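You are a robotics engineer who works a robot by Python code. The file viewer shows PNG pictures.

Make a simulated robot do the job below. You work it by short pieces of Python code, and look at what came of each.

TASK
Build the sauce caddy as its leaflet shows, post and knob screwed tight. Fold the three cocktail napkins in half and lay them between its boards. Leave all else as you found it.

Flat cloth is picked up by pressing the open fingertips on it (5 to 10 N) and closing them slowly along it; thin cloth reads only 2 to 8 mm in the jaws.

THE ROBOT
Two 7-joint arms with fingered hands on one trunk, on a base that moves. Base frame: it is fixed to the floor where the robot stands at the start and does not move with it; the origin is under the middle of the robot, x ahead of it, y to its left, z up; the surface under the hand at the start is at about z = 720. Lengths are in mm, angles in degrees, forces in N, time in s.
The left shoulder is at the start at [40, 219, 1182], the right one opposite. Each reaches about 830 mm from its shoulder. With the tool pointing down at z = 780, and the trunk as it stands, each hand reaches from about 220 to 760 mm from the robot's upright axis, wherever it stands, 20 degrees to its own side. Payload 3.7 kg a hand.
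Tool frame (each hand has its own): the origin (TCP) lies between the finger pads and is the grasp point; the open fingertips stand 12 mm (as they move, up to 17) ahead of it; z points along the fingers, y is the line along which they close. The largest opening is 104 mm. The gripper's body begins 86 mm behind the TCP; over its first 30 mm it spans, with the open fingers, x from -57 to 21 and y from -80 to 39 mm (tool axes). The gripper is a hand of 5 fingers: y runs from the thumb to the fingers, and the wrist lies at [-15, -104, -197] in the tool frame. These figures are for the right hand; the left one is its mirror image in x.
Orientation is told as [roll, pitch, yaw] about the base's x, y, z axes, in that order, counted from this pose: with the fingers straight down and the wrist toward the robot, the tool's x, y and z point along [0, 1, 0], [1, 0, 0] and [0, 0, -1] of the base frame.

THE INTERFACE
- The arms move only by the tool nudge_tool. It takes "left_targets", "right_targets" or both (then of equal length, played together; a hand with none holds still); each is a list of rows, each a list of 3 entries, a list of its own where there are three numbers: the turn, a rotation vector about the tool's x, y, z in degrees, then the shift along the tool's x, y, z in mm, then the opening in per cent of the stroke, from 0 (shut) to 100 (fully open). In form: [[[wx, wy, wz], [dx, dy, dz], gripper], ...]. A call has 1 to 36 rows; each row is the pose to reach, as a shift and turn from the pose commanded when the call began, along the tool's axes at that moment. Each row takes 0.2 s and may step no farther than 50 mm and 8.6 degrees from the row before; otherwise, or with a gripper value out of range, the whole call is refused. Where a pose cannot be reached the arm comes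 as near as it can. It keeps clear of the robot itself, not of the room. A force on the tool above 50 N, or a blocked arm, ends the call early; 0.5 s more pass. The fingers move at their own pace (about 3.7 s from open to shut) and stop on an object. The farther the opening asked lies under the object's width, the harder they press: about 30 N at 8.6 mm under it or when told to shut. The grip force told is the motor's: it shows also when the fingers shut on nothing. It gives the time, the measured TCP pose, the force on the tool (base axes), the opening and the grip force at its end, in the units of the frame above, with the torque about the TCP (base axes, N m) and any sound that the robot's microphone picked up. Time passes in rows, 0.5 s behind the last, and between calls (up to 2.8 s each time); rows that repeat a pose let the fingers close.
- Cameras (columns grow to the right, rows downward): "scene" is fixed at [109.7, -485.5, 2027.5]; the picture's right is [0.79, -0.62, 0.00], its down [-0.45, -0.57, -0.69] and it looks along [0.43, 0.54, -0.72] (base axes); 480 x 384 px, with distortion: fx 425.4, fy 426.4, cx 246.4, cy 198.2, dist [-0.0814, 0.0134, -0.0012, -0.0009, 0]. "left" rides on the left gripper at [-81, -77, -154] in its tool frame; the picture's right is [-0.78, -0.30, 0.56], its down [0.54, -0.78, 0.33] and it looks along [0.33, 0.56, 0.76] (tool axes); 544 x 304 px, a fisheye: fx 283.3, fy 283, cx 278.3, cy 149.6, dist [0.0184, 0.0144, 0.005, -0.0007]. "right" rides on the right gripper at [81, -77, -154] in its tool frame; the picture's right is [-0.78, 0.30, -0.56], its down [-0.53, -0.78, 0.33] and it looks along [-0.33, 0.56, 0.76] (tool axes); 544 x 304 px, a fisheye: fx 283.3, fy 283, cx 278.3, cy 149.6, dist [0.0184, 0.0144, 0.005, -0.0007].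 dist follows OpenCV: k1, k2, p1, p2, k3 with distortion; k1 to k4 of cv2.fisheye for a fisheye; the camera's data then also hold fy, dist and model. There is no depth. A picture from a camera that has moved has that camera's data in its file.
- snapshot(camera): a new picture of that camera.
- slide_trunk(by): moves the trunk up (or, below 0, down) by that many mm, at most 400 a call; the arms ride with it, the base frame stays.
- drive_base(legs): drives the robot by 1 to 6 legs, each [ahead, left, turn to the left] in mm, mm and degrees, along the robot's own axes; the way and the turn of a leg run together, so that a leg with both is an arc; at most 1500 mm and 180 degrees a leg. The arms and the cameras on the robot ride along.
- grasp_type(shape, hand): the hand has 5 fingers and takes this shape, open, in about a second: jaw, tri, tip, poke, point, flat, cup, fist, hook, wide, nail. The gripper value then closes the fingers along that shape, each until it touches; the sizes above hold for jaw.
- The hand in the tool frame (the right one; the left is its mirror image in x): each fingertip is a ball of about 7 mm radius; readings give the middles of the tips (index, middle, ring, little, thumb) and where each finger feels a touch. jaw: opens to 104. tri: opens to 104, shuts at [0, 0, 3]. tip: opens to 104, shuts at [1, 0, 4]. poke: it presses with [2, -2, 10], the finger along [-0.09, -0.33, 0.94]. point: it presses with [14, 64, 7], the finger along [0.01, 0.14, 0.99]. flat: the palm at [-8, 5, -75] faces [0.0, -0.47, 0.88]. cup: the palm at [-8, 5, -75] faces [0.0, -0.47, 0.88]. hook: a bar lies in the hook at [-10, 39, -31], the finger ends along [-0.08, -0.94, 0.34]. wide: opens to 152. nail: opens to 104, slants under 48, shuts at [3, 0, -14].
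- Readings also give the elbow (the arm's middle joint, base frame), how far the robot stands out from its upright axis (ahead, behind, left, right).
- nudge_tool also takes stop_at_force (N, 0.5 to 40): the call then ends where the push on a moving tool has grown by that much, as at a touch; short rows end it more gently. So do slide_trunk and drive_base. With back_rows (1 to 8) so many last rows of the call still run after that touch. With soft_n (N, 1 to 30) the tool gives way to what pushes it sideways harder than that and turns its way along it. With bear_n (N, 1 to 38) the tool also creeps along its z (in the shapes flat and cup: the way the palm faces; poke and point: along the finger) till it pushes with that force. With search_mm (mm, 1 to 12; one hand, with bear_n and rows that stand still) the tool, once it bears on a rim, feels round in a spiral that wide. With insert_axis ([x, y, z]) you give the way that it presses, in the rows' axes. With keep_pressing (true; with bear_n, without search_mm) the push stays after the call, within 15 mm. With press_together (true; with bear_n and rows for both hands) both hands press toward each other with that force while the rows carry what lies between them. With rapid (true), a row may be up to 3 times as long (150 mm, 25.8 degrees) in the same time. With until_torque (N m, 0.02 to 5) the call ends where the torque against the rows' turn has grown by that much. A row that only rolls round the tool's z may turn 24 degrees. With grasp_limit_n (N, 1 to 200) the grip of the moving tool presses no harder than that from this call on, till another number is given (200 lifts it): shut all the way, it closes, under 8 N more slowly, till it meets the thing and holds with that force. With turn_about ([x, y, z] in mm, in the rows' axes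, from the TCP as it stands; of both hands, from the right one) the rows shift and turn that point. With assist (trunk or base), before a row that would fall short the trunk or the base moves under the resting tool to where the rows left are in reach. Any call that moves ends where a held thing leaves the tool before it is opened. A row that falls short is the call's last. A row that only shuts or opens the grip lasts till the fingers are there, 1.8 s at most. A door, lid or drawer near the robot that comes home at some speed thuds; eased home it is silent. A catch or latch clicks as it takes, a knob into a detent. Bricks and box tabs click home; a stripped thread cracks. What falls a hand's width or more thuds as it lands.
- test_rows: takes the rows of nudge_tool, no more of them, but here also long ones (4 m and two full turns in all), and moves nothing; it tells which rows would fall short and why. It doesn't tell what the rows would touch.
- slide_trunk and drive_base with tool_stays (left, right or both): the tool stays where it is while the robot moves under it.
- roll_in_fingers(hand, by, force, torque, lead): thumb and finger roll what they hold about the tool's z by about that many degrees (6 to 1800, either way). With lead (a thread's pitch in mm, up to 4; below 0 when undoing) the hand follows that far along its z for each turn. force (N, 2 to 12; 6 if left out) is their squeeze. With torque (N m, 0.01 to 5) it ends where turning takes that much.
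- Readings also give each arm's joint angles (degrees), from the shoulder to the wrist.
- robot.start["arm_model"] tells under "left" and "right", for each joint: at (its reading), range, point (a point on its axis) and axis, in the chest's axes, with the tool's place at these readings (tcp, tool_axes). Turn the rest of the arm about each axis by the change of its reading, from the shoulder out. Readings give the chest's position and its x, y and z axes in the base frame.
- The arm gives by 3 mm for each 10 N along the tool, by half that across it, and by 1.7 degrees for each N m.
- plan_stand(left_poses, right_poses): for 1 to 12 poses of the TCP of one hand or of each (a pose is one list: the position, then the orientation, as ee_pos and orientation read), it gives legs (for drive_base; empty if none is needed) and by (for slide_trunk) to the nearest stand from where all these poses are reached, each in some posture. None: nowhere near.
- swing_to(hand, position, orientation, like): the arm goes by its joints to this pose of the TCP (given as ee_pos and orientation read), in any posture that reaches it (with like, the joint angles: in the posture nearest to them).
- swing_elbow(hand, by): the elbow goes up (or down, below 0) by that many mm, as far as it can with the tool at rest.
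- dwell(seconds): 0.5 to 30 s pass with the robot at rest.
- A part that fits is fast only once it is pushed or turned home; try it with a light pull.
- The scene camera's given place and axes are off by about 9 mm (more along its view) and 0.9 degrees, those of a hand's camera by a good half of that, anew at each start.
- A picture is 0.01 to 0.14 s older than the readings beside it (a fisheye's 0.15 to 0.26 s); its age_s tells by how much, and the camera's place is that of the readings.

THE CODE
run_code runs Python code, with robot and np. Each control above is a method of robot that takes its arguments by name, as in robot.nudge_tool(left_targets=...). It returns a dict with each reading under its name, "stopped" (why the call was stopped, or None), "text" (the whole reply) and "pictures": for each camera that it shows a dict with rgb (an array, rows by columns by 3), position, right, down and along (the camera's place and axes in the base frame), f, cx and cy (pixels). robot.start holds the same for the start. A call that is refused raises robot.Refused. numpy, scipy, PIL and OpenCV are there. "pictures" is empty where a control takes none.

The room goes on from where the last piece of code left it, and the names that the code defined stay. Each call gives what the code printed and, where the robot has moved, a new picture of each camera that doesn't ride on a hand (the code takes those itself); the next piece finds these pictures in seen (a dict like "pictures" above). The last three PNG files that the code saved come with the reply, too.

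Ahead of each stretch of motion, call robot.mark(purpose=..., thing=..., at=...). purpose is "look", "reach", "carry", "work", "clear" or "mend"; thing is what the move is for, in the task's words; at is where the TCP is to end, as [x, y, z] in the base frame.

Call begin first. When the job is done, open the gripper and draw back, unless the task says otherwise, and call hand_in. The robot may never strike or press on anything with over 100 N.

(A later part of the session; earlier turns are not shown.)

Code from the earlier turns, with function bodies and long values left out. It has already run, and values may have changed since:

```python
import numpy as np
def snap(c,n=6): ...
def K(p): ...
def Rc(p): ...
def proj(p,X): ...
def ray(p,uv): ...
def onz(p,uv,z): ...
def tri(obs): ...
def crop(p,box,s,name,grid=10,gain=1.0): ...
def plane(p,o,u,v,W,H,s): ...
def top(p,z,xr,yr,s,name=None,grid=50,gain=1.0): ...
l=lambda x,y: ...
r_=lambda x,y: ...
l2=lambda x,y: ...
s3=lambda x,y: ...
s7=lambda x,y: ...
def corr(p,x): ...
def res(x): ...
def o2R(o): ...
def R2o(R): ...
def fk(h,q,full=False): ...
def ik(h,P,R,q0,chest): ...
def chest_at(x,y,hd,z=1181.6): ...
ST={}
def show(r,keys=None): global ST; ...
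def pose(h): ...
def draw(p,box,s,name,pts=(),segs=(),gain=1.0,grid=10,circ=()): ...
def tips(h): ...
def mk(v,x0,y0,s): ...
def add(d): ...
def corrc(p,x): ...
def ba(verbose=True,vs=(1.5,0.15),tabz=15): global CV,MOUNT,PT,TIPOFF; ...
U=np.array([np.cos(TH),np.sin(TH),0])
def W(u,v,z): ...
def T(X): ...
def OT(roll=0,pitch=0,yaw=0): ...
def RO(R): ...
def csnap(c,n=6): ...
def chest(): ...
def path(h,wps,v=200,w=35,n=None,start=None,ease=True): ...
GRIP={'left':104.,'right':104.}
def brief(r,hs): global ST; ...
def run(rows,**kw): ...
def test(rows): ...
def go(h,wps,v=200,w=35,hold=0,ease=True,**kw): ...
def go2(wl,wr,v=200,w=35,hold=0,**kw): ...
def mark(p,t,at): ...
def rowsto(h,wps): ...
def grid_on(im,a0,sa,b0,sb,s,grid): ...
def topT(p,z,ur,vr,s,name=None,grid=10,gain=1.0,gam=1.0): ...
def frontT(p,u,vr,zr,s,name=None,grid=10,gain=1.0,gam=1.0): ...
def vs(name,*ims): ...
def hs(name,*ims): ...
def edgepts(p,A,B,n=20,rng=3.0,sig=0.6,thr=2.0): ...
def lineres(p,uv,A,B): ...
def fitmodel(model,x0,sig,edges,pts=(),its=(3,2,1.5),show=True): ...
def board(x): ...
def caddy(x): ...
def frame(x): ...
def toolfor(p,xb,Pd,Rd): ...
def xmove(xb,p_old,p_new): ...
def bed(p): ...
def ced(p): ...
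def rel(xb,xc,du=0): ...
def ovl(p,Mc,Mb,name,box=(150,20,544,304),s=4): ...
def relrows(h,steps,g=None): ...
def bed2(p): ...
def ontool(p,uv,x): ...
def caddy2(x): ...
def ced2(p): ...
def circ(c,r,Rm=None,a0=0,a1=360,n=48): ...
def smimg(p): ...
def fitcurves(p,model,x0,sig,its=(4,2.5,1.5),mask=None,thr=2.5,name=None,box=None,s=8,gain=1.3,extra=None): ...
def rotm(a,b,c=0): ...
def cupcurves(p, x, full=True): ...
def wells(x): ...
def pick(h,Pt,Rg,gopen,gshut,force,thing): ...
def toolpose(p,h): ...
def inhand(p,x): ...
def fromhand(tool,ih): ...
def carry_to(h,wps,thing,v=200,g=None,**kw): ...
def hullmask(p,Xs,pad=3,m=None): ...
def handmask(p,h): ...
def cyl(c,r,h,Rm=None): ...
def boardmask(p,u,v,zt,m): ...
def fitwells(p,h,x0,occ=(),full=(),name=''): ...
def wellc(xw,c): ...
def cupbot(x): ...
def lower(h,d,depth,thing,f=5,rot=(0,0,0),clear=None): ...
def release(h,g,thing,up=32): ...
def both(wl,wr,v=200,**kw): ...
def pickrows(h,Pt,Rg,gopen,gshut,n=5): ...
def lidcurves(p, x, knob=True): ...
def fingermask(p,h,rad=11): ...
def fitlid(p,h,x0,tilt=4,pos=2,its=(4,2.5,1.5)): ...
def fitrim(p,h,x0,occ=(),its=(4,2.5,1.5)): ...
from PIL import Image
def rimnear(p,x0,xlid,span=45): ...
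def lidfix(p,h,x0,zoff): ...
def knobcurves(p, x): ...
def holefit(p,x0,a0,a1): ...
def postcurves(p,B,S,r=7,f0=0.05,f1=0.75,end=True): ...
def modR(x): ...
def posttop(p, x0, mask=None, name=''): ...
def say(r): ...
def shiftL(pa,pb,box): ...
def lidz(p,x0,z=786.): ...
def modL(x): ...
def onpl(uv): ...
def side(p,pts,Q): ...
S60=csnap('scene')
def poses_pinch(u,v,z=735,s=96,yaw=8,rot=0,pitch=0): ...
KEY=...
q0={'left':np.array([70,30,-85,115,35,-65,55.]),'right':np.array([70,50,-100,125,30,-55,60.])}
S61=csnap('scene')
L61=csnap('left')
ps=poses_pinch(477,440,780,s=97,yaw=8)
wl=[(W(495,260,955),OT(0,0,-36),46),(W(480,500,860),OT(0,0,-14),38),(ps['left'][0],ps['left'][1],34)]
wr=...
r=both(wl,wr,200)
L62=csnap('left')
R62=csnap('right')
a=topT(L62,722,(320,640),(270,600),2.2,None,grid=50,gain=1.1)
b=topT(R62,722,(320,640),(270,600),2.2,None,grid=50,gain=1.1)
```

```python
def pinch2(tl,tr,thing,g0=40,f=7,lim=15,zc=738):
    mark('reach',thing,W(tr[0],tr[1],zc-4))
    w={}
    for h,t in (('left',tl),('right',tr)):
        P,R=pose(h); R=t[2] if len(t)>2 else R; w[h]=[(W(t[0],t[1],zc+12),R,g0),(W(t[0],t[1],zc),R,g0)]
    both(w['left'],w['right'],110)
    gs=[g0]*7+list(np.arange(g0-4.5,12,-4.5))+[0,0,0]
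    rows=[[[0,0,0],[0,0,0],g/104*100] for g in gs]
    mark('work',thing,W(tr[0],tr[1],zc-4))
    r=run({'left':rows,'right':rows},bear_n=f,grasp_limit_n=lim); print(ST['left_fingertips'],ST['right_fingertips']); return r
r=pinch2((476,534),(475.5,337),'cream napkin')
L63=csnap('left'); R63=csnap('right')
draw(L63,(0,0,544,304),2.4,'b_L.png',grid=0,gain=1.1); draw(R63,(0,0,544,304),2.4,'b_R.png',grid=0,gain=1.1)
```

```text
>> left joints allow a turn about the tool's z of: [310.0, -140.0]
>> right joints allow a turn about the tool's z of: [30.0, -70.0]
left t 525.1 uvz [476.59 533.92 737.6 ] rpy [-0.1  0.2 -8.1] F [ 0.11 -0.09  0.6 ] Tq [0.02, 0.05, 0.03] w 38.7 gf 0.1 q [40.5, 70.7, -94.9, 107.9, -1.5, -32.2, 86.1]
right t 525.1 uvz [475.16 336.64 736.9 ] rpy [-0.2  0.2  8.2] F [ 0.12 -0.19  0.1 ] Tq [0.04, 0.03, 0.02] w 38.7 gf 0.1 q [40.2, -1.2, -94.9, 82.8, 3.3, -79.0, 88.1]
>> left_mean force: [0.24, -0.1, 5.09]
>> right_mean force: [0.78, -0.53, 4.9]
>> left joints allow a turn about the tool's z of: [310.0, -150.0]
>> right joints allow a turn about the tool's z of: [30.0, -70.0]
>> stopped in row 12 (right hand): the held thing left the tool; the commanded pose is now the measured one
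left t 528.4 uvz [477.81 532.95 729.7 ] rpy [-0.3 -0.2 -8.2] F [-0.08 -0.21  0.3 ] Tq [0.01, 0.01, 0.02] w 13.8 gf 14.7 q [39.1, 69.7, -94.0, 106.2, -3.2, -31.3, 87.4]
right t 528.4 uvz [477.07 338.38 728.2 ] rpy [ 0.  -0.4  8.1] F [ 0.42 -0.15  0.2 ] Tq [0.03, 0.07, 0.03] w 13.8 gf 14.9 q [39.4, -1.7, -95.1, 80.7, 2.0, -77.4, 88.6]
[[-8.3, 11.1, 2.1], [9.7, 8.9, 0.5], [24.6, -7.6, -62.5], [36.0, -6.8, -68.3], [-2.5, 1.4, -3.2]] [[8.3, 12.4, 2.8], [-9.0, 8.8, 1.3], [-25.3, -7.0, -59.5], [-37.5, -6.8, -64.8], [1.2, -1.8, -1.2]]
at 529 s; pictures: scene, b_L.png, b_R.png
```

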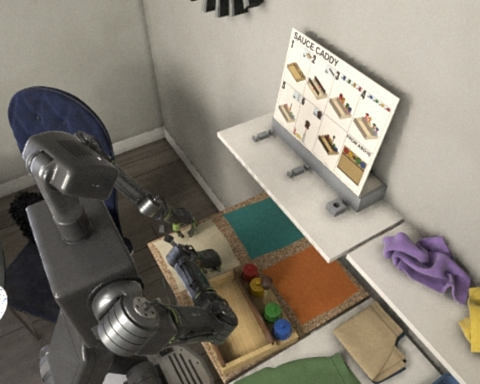

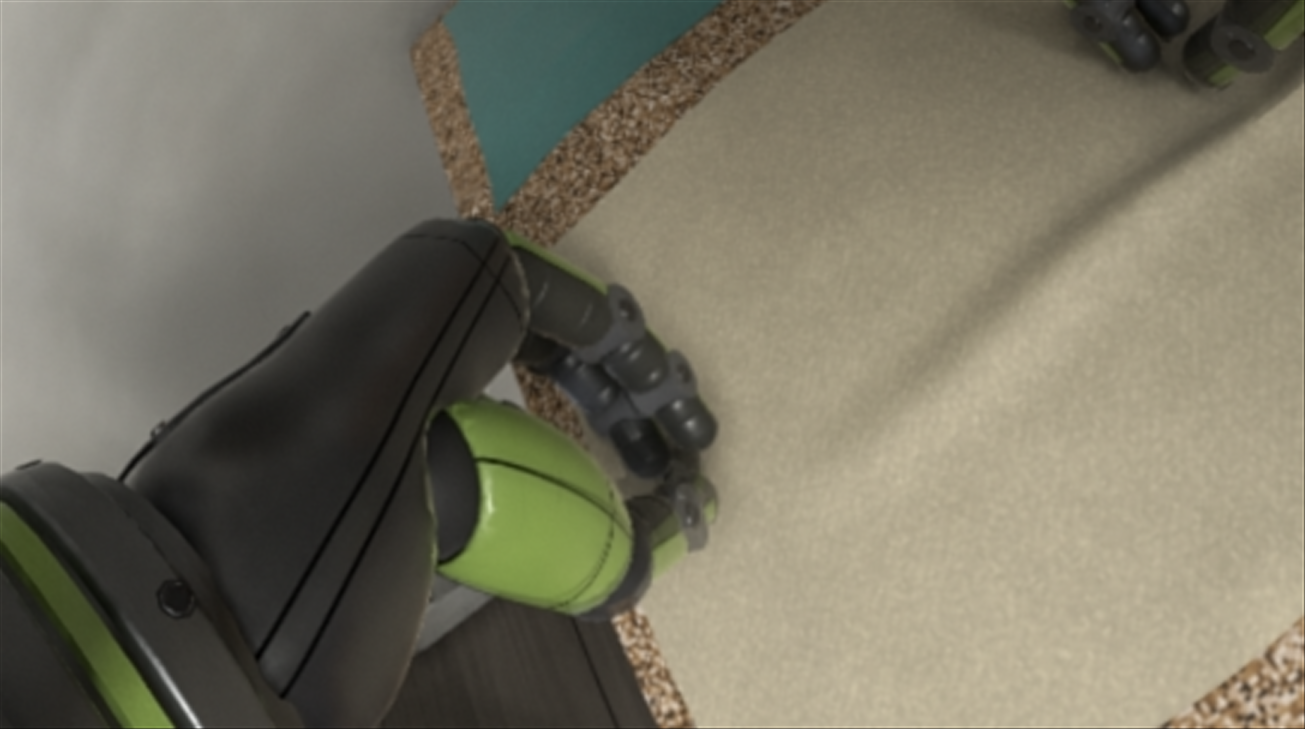

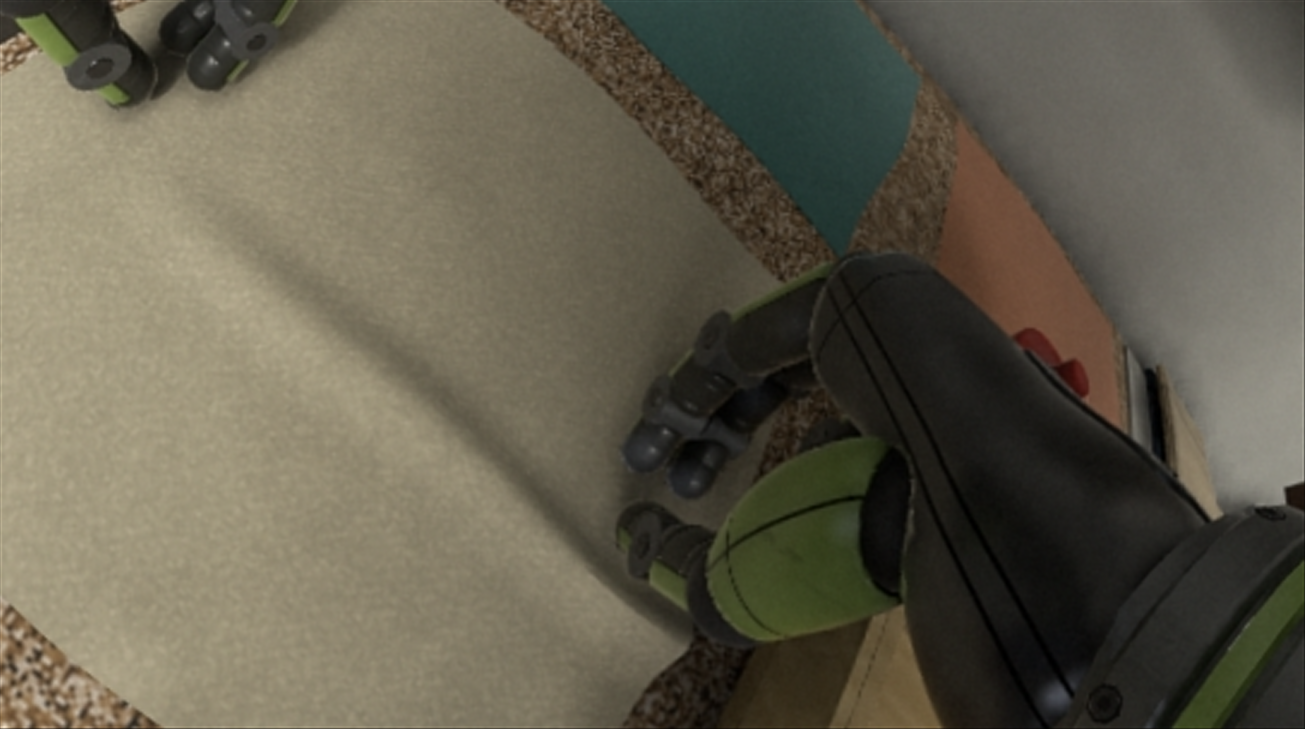

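```python
L63=csnap('left',10); R63=csnap('right',10)
a=draw(L63,(240,140,350,250),6,None,grid=0,gain=1.4); b=draw(R63,(215,150,325,260),6,None,grid=0,gain=1.7); Image.fromarray(np.hstack([a,b])).save('b_L.png')
a=draw(R63,(10,0,140,70),7,None,grid=0,gain=1.6); b=draw(L63,(414,0,544,70),7,None,grid=0,gain=1.6); Image.fromarray(np.vstack([a,b])).save('b_R.png')
print(r['text'])
```

```text
time_s: 528.4
left_ee_pos: [535.9, 474.5, 729.7]
left_orientation: [-0.3, -0.2, -14.8]
left_ft_force: [-0.1, -0.2, 0.3]
left_mean force: [0.24, -0.1, 5.09]
left_ft_torque: [0.01, 0.01, 0.02]
left_width: 13.8
left_grasp_force: 14.7
left_shape: tri
left_fingertips: [[-8.3, 11.1, 2.1], [9.7, 8.9, 0.5], [24.6, -7.6, -62.5], [36.0, -6.8, -68.3], [-2.5, 1.4, -3.2]]
left_joint angles: [39.1, 69.7, -94.0, 106.2, -3.2, -31.3, 87.4]
left_elbow: [316.0, 688.1, 1132.0]
right_ee_pos: [512.8, 281.3, 728.2]
right_orientation: [0.0, -0.4, 1.5]
right_ft_force: [0.4, -0.2, 0.2]
right_mean force: [0.78, -0.53, 4.9]
right_ft_torque: [0.03, 0.07, 0.03]
right_width: 13.8
right_grasp_force: 14.9
right_shape: tri
right_fingertips: [[8.3, 12.4, 2.8], [-9.0, 8.8, 1.3], [-25.3, -7.0, -59.5], [-37.5, -6.8, -64.8], [1.2, -1.8, -1.2]]
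right_joint angles: [39.4, -1.7, -95.1, 80.7, 2.0, -77.4, 88.6]
right_elbow: [356.9, -21.1, 987.9]
left joints allow a turn about the tool's z of: [310.0, -150.0]
right joints allow a turn about the tool's z of: [30.0, -70.0]
trunk travel left (down, up): [-471.0, 1.0]
robot x, y, heading: [137.2, 191.5, -6.5]
stands out: [420.0, 290.0, 580.0, 270.0]
chest position: [141.4, 196.9, 1232.7]
chest axes: [[0.9938, -0.1112, -0.0011], [0.1112, 0.9938, -0.0021], [0.0013, 0.002, 1.0]]
stopped in row 12 (right hand): the held thing left the tool; the commanded pose is now the measured one
at 529 s; pictures: b_L.png, b_R.png
```

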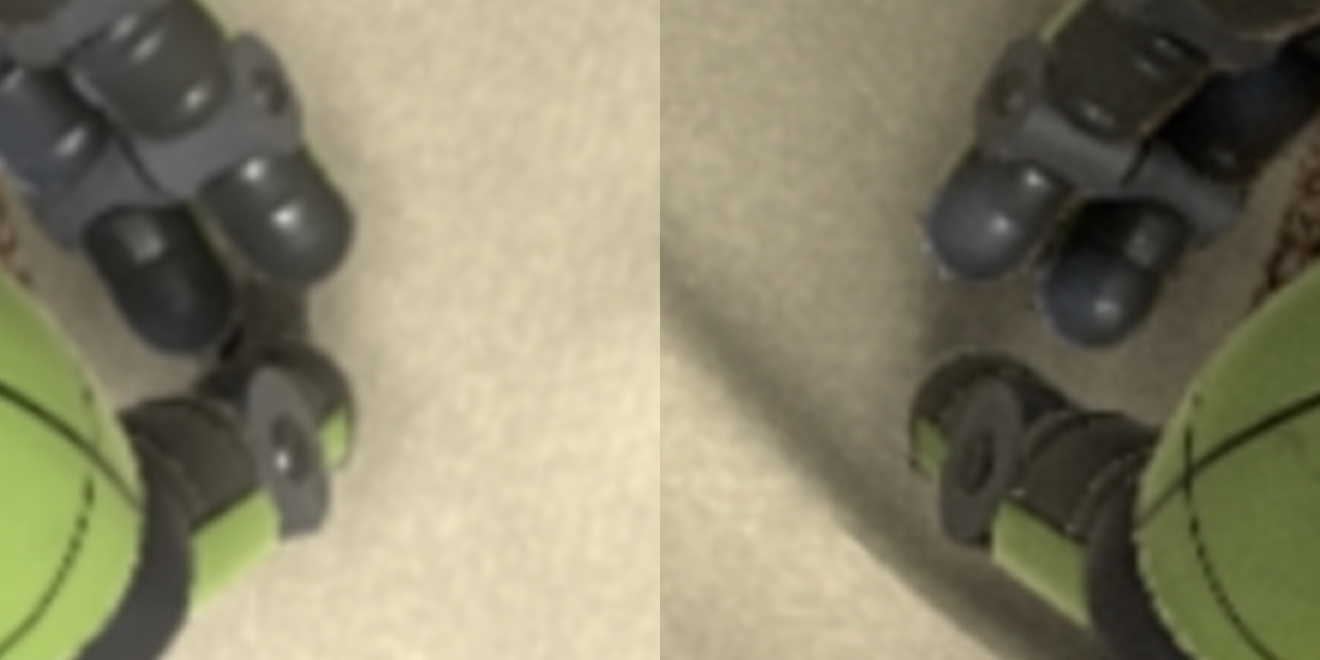

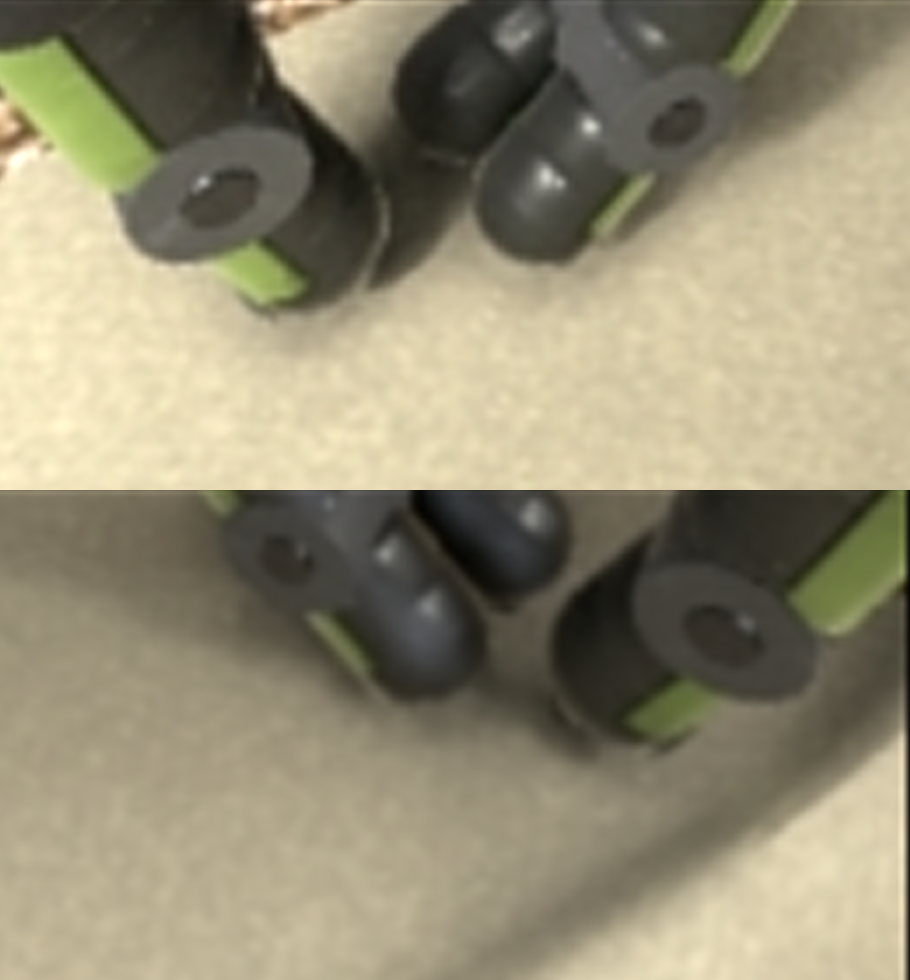

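```python
r=robot.dwell(seconds=0.6); brief(r,['left','right']); print(ST['left_fingertips'],ST['right_fingertips'],ST.get('left_touch'),ST.get('right_touch'))
L63=csnap('left',6); R63=csnap('right',6)
def tp(p): P,R=p['tool']; return [P+R@t for t in p['tips'][[0,1,4]]]
a=draw(L63,(240,140,350,250),6,None,grid=0,gain=1.4,pts=tp(L63)); b=draw(R63,(215,150,325,260),6,None,grid=0,gain=1.7,pts=tp(R63)); Image.fromarray(np.hstack([a,b])).save('b_L.png')
a=draw(R63,(10,0,140,70),7,None,grid=0,gain=1.6); b=draw(L63,(414,0,544,70),7,None,grid=0,gain=1.6); Image.fromarray(np.vstack([a,b])).save('b_R.png')
```

```text
>> left_mean force: [0.16, 0.11, 3.14]
>> left_touch: [-, -, -, -, [-3.2, -19.3, 11.8]]
>> right_mean force: [0.73, -0.39, 3.39]
left t 529.5 uvz [479.16 532.6  731.4 ] rpy [-0.3 -0.2 -8.2] F [-0.11  0.09  2.9 ] Tq [0.0, 0.03, 0.0] w 16.3 gf 0.1 q [39.3, 69.7, -94.1, 106.3, -2.9, -31.4, 87.2]
right t 529.5 uvz [478.27 338.41 729.7 ] rpy [ 0.  -0.4  8. ] F [ 1.24 -0.26  3.6 ] Tq [0.08, 0.07, 0.04] w 16.6 gf 0.1 q [39.5, -1.7, -94.9, 80.7, 2.1, -77.4, 88.5]
[[-8.5, 14.6, 3.9], [8.9, 15.7, 4.0], [24.8, -7.6, -56.0], [37.1, -7.9, -61.5], [0.3, -16.0, 2.5]] [[9.4, 15.5, 4.3], [-9.9, 15.7, 3.5], [-25.4, -6.8, -55.6], [-36.9, -7.8, -62.5], [0.1, -16.1, 3.2]] [None, None, None, None, [-3.2, -19.3, 11.8]] [None, None, None, None, [-0.2, 15.0, -1.9]]
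at 530 s; pictures: scene, b_L.png, b_R.png
```

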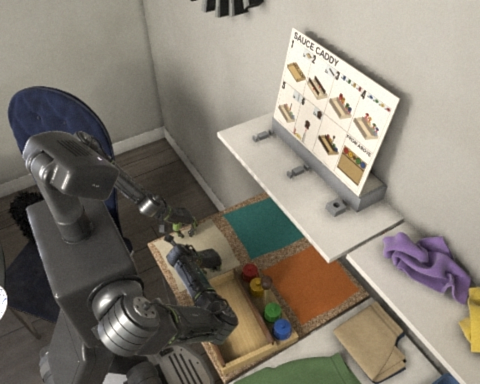

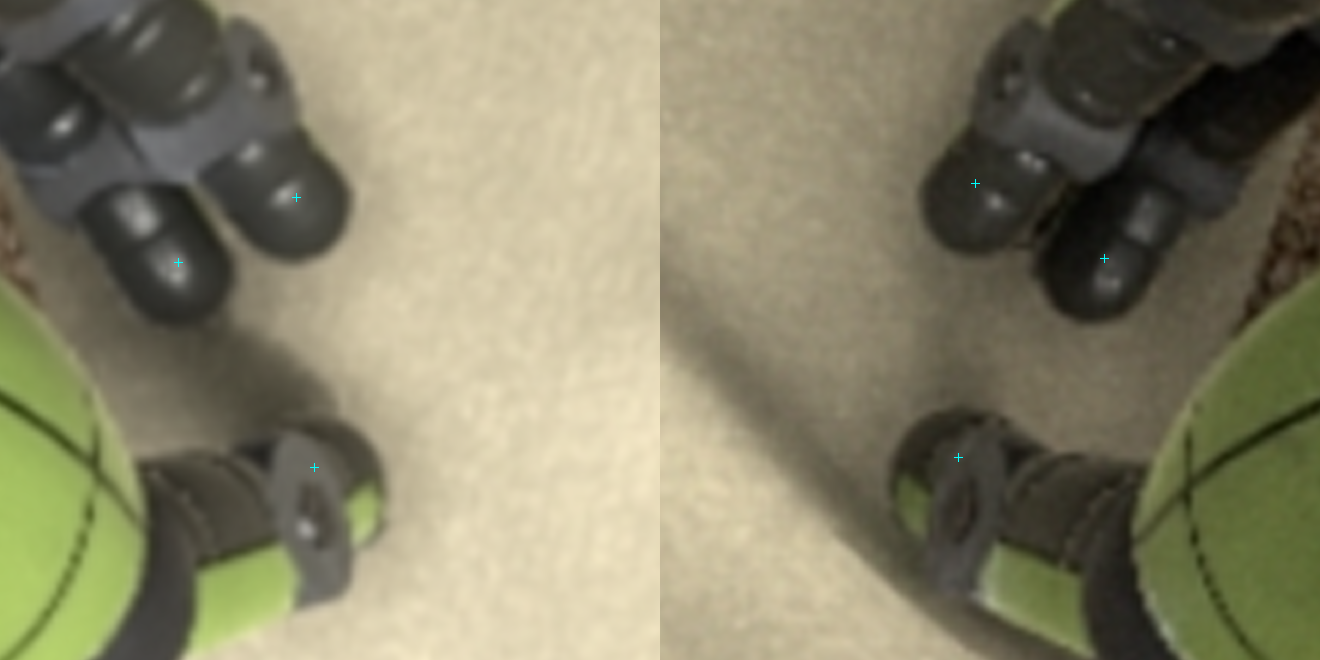

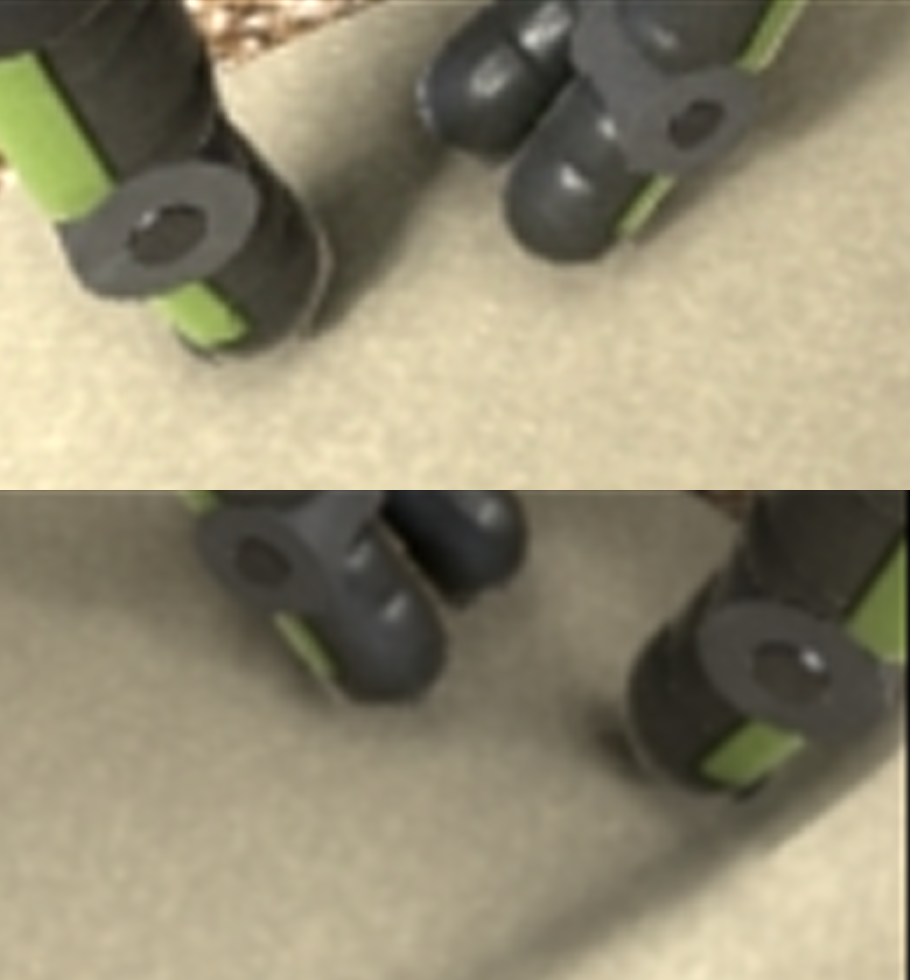

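```python
S63=csnap('scene')
a=topT(L63,723,(320,640),(270,600),2.2,None,grid=50,gain=1.1); b=topT(R63,723,(320,640),(270,600),2.2,None,grid=50,gain=1.3); Image.fromarray(np.hstack([a,b])).save('b_S.png')
a=topT(S63,723,(320,640),(270,600),2.2,None,grid=50,gain=1.); b=topT(S61,723,(320,640),(270,600),2.2,None,grid=50,gain=1.); Image.fromarray(np.hstack([a,b])).save('b_L.png')
```

```text
at 530 s; pictures: b_S.png, b_L.png
```

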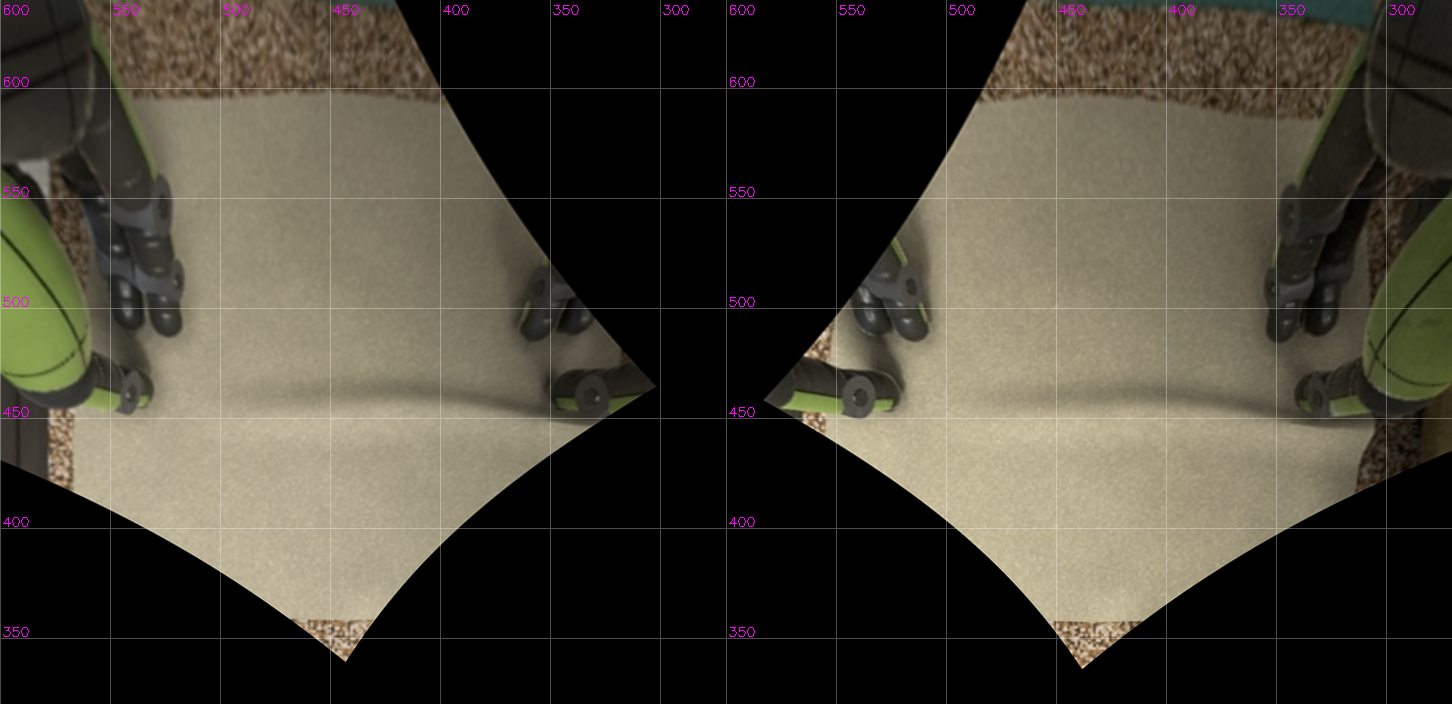

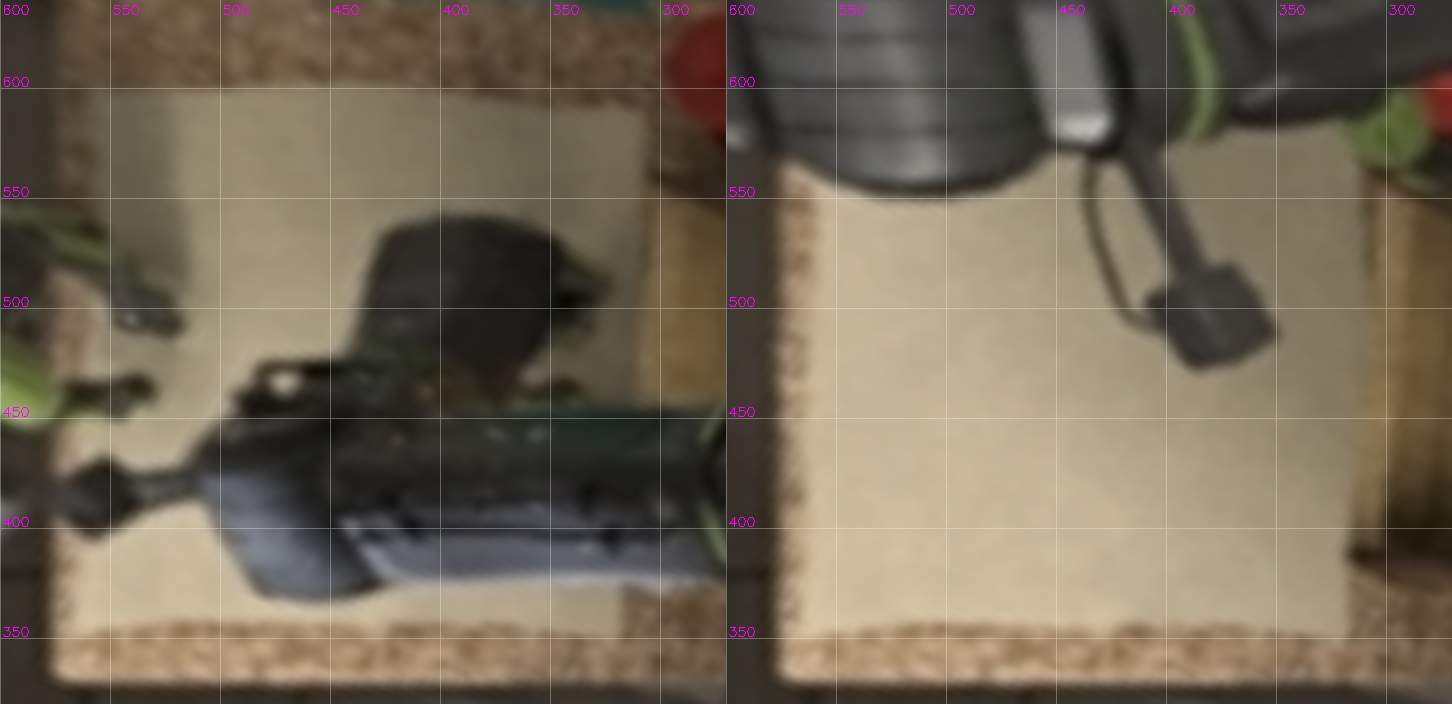

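```python
GRIP['left']=GRIP['right']=16
mark('mend','cream napkin',W(464,337,734))
Rl,Rr=OT(0,0,-8),OT(0,0,8)
wl=[(W(478,533,748),Rl,24),(W(471,534,752),Rl,70),(W(470,534,738),Rl,80)]
wr=[(W(477,338,748),Rr,24),(W(466,337,752),Rr,70),(W(464,337,737),Rr,80)]
both(wl,wr,120)
gs=[80]*5+list(np.arange(76,23,-4.))
rows=[[[0,0,0],[0,0,0],g/104*100] for g in gs+[gs[-1]]*2]
r=run({'left':rows,'right':rows},bear_n=5,grasp_limit_n=15); print(ST['left_fingertips'],ST['right_fingertips'])
L64=csnap('left'); R64=csnap('right')
draw(L64,(0,0,544,304),2.4,'b_L.png',grid=0,gain=1.1); draw(R64,(0,0,544,304),2.4,'b_R.png',grid=0,gain=1.2)
a=topT(L64,723,(320,640),(270,600),2.2,None,grid=50,gain=1.1); b=topT(R64,723,(320,640),(270,600),2.2,None,grid=50,gain=1.3); Image.fromarray(np.hstack([a,b])).save('b_S.png')
```

```text
>> left joints allow a turn about the tool's z of: [310.0, -140.0]
>> right joints allow a turn about the tool's z of: [30.0, -80.0]
left t 532.7 uvz [469.38 533.59 736.8 ] rpy [ 0.3  0.1 -8.2] F [0.1  0.01 0.6 ] Tq [0.0, 0.04, 0.01] w 80.6 gf 0.0 q [38.5, 71.2, -93.7, 108.9, -3.1, -33.1, 86.7]
right t 532.7 uvz [463.59 336.51 735.  ] rpy [-0.1 -0.3  8.1] F [ 0.43 -0.25  0.2 ] Tq [0.04, 0.08, 0.03] w 79.4 gf 0.0 q [38.3, -0.9, -94.8, 84.2, 0.8, -80.2, 88.5]
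>> left_mean force: [0.41, 0.01, 4.0]
>> right_mean force: [-0.36, -0.43, 3.92]
>> left joints allow a turn about the tool's z of: [310.0, -140.0]
>> right joints allow a turn about the tool's z of: [20.0, -80.0]
>> stopped in row 10 (left hand): the held thing left the tool; the commanded pose is now the measured one
left t 537.2 uvz [468.97 533.64 730.6 ] rpy [-0.1  0.  -8.1] F [-1.83  0.19  3.3 ] Tq [-0.02, -0.04, 0.01] w 59.2 gf 0.1 q [37.5, 70.5, -93.1, 107.5, -4.2, -32.2, 87.7]
right t 537.2 uvz [465.29 337.52 729.5 ] rpy [ 0.1 -0.3  8.1] F [ 0.54 -0.34  1.1 ] Tq [0.05, 0.07, 0.04] w 30.7 gf 1.7 q [37.8, -1.1, -94.7, 82.7, 0.4, -78.8, 88.5]
[[-9.3, 37.5, 4.5], [9.4, 36.8, 3.1], [24.8, -7.6, -56.0], [35.6, -9.0, -62.0], [-1.1, -37.5, 3.1]] [[9.4, 21.0, 3.8], [-9.0, 22.2, 3.9], [-24.6, -6.2, -60.6], [-36.2, -7.2, -65.9], [1.8, -20.6, 2.3]]
at 537 s; pictures: scene, b_L.png, b_R.png, b_S.png
```

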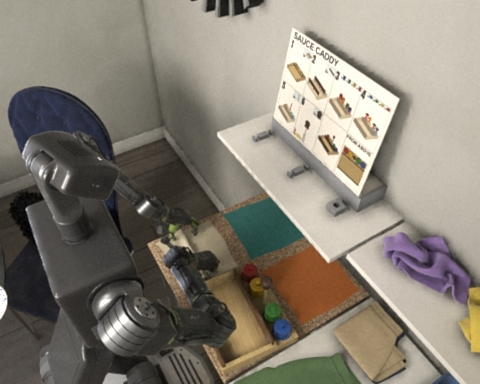

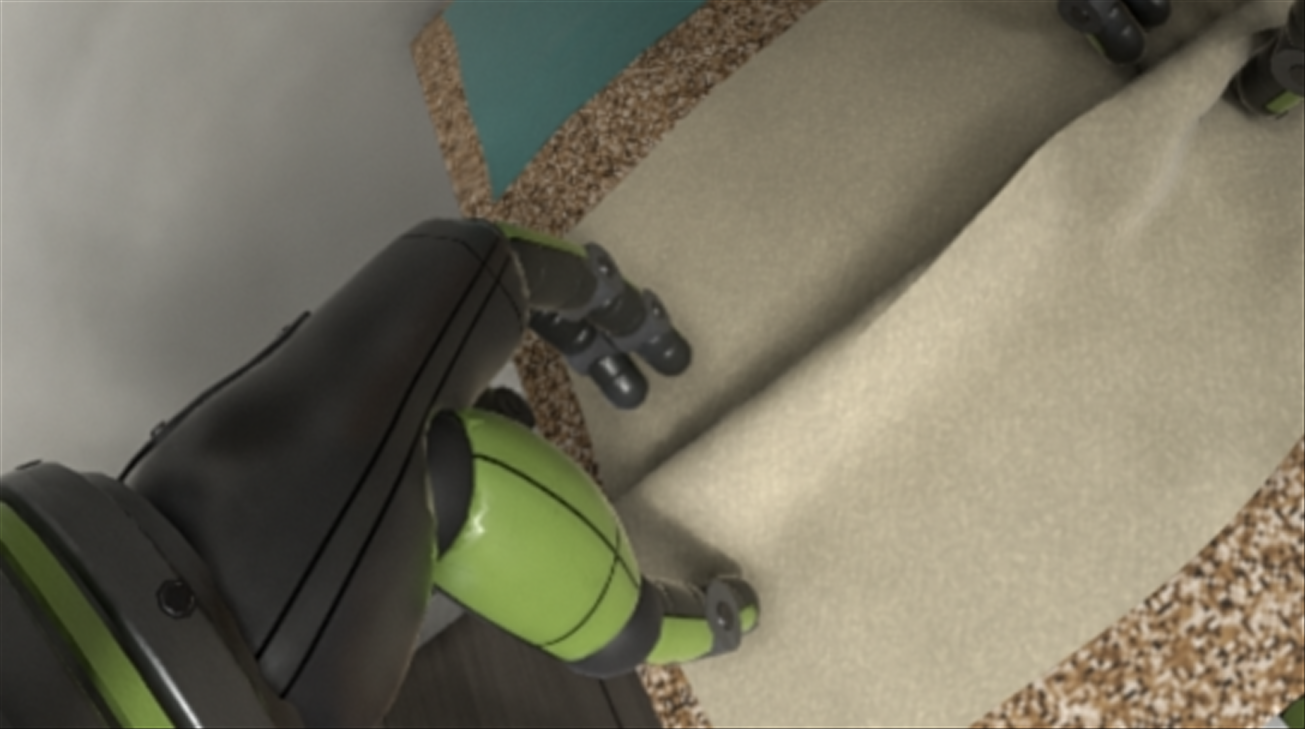

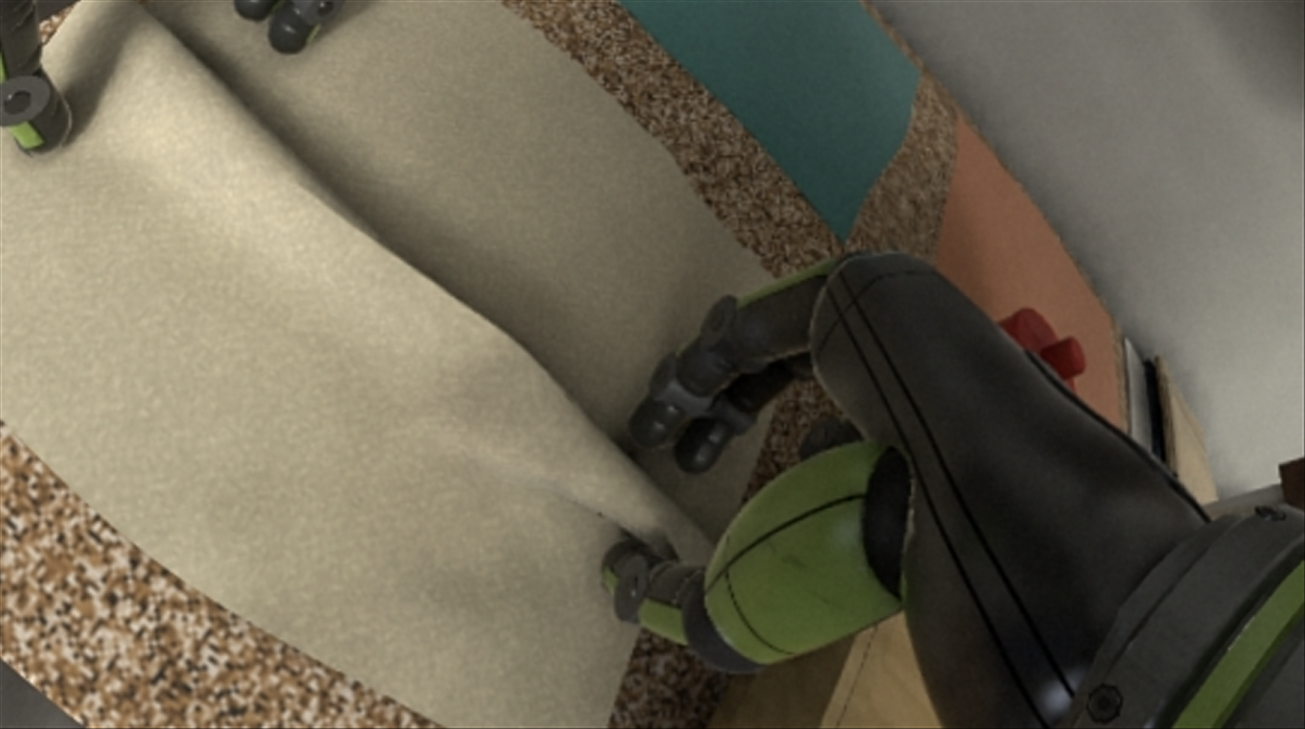

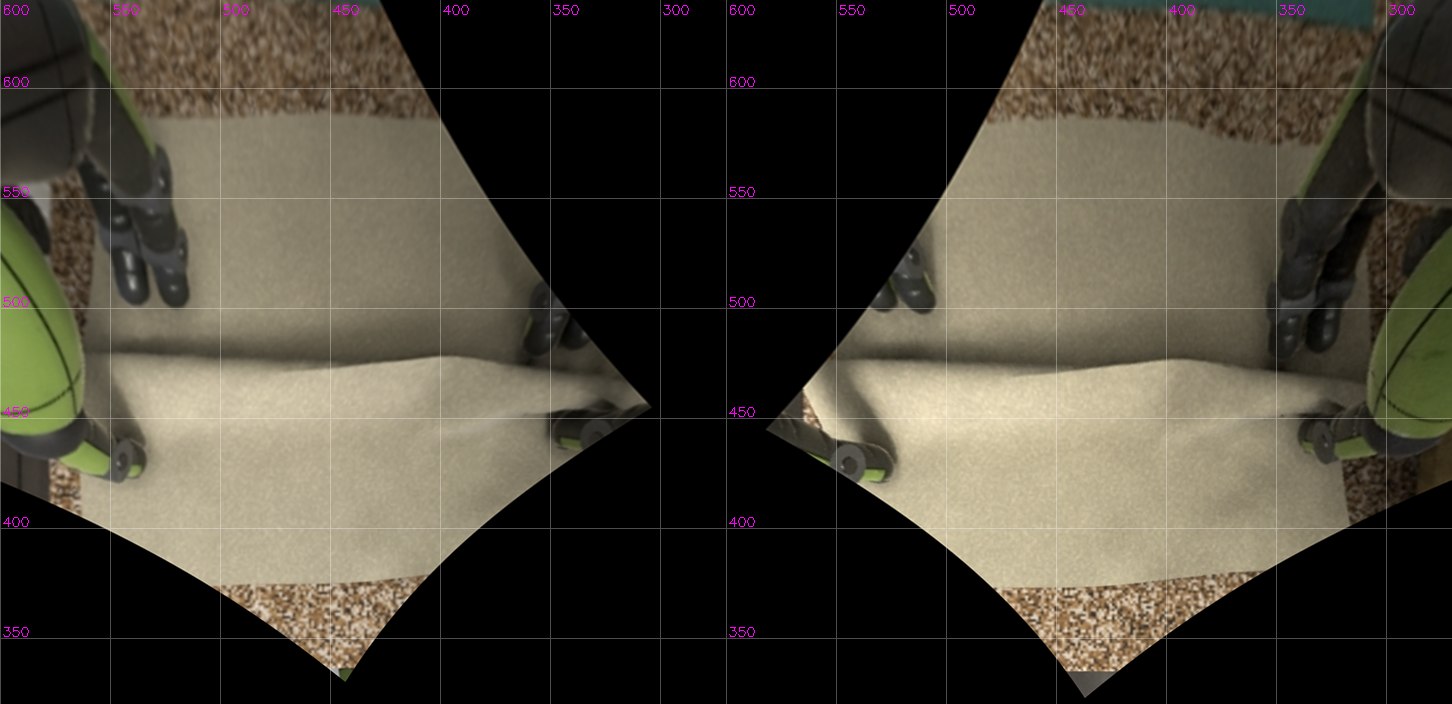

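```python
def sideT(p,v,ur,zr,s,name=None,grid=10,gain=1.):
    im=plane(p,W(ur[0],v,zr[1]),U,np.array([0,0,-1.]),ur[1]-ur[0],zr[1]-zr[0],s)
    im=np.clip(im*gain,0,255).astype(np.uint8).copy()
    if grid: im=grid_on(im,ur[0],1,zr[1],-1,s,grid)
    if name: Image.fromarray(im).save(name)
    return im
a=sideT(R64,550,(400,540),(700,770),8,gain=1.4); b=sideT(R64,317,(400,540),(700,770),8,gain=1.6); Image.fromarray(np.vstack([a,b])).save('b_R.png')
a=sideT(L64,325,(400,540),(700,770),8,gain=1.4); b=sideT(L64,560,(400,540),(700,770),8,gain=1.2); Image.fromarray(np.vstack([a,b])).save('b_L.png')
Lm=dict(L64,position=L64['position']-W(1,10,0))
X,e=tri([(Lm,(1040/2.4,146/2.4)),(R64,(522/2.4,346/2.4))]); print(T(X),e)
```

```text
[470.8  393.21 733.94] [0.30610689536451374, 0.3061068953643842]
at 537 s; pictures: b_R.png, b_L.png
```

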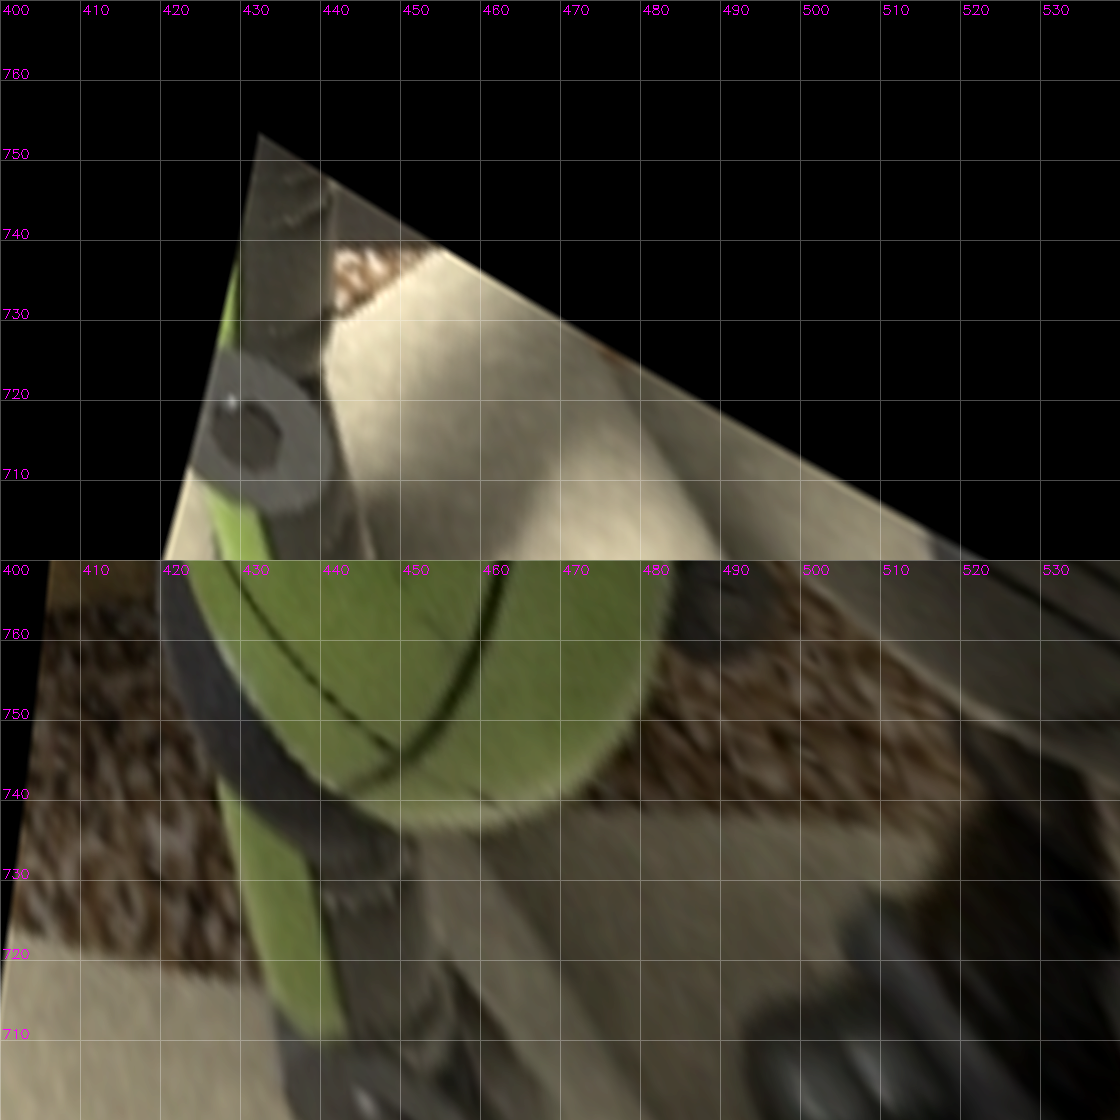

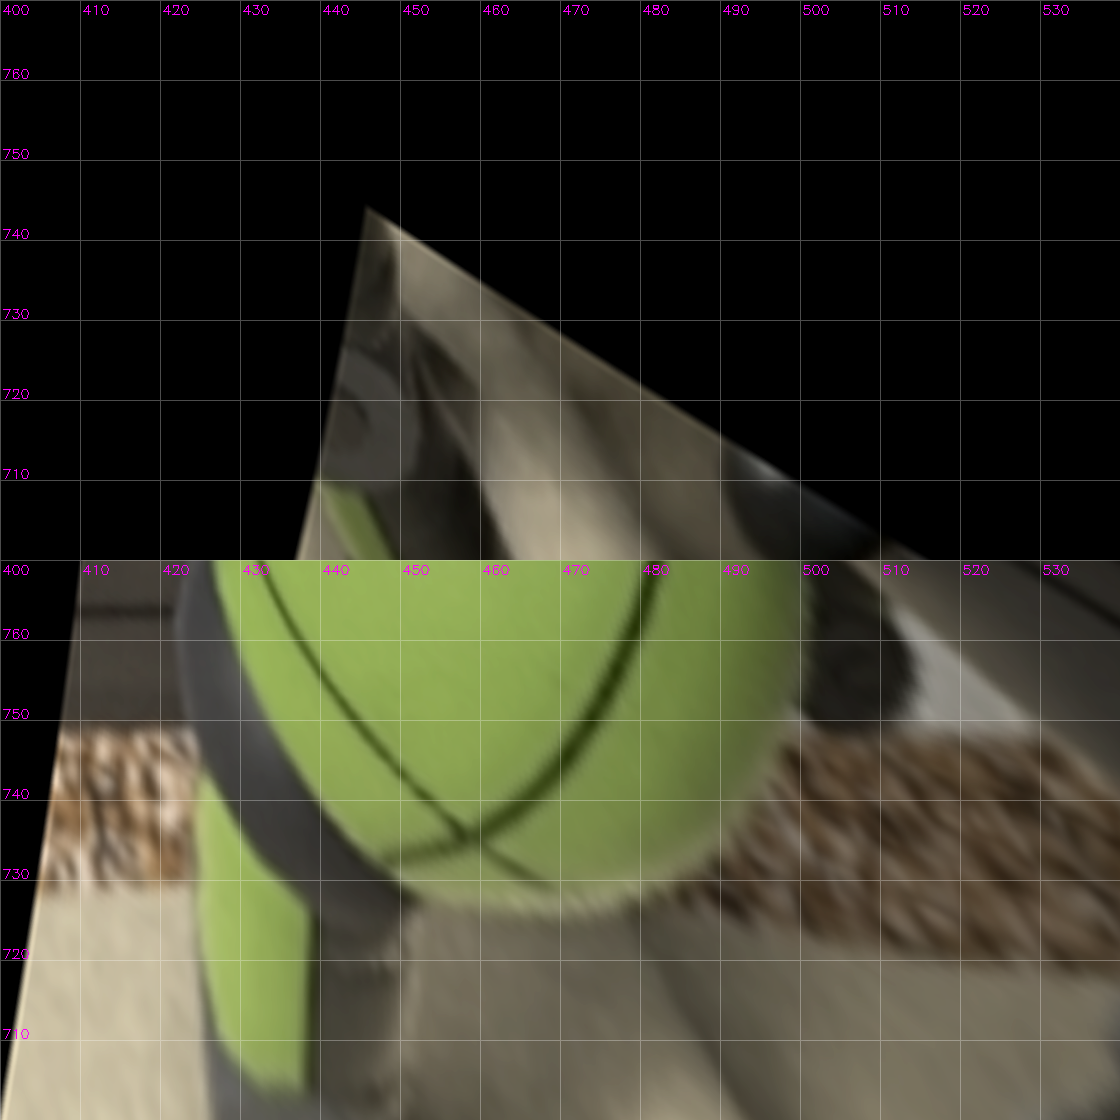

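```python
mark('work','cream napkin',W(481,337,737))
def abs_rows(h,wps):
    rows=rowsto(h,[(P,R) for P,R,g in wps])
    for x,w in zip(rows,wps): x[2]=w[2]/104*100
    return rows
Rl,Rr=OT(0,0,-8),OT(0,0,8)
wl=[(W(469,533.6,737.5),Rl,59)]+[(W(u,533.6,738),Rl,g) for u,g in zip(np.linspace(471,482,9),np.linspace(54,14,9))]+[(W(482,533.6,738),Rl,0)]*2
wr=[(W(465.5,337.5,736),Rr,34)]+[(W(u,337.5,736.5),Rr,g) for u,g in zip(np.linspace(467,481,9),[34,34,34,34,30,26,22,18,14])]+[(W(481,337.5,736.5),Rr,0)]*2
r=run({'left':abs_rows('left',wl),'right':abs_rows('right',wr)},grasp_limit_n=10); print(ST['left_fingertips'],ST['right_fingertips'])
L65=csnap('left'); R65=csnap('right')
draw(L65,(0,0,544,304),2.4,'b_L.png',grid=0,gain=1.1); draw(R65,(0,0,544,304),2.4,'b_R.png',grid=0,gain=1.2)
a=topT(L65,723,(320,640),(270,600),2.2,None,grid=50,gain=1.1); b=topT(R65,723,(320,640),(270,600),2.2,None,grid=50,gain=1.3); Image.fromarray(np.hstack([a,b])).save('b_S.png')
```

```text
>> left_mean force: [0.04, -0.22, 0.38]
>> right_mean force: [0.16, -0.26, 0.12]
>> left joints allow a turn about the tool's z of: [310.0, -140.0]
>> right joints allow a turn about the tool's z of: [30.0, -70.0]
left t 542.0 uvz [483.16 532.86 737.9 ] rpy [-0.1  0.1 -8.1] F [ 0.13 -0.29  0.5 ] Tq [0.02, 0.03, 0.02] w 0.0 gf 9.3 q [39.9, 70.1, -93.3, 107.2, 0.2, -32.1, 84.3]
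right t 542.0 uvz [480.66 337.78 736.  ] rpy [ 0.1 -0.3  8.1] F [ 0.31 -0.06  0.1 ] Tq [0.03, 0.06, 0.02] w 0.0 gf 10.1 q [38.9, -1.1, -93.1, 82.0, 1.6, -78.0, 86.8]
[[-8.9, 0.7, 4.2], [7.7, 1.7, 4.3], [24.8, -5.7, -62.9], [36.1, -8.4, -67.8], [0.2, -3.9, 3.7]] [[10.6, 1.8, 4.2], [-7.8, 3.1, 5.7], [-25.8, -6.6, -61.4], [-36.6, -7.8, -68.0], [0.0, -9.8, 3.8]]
at 542 s; pictures: scene, b_L.png, b_R.png, b_S.png
```

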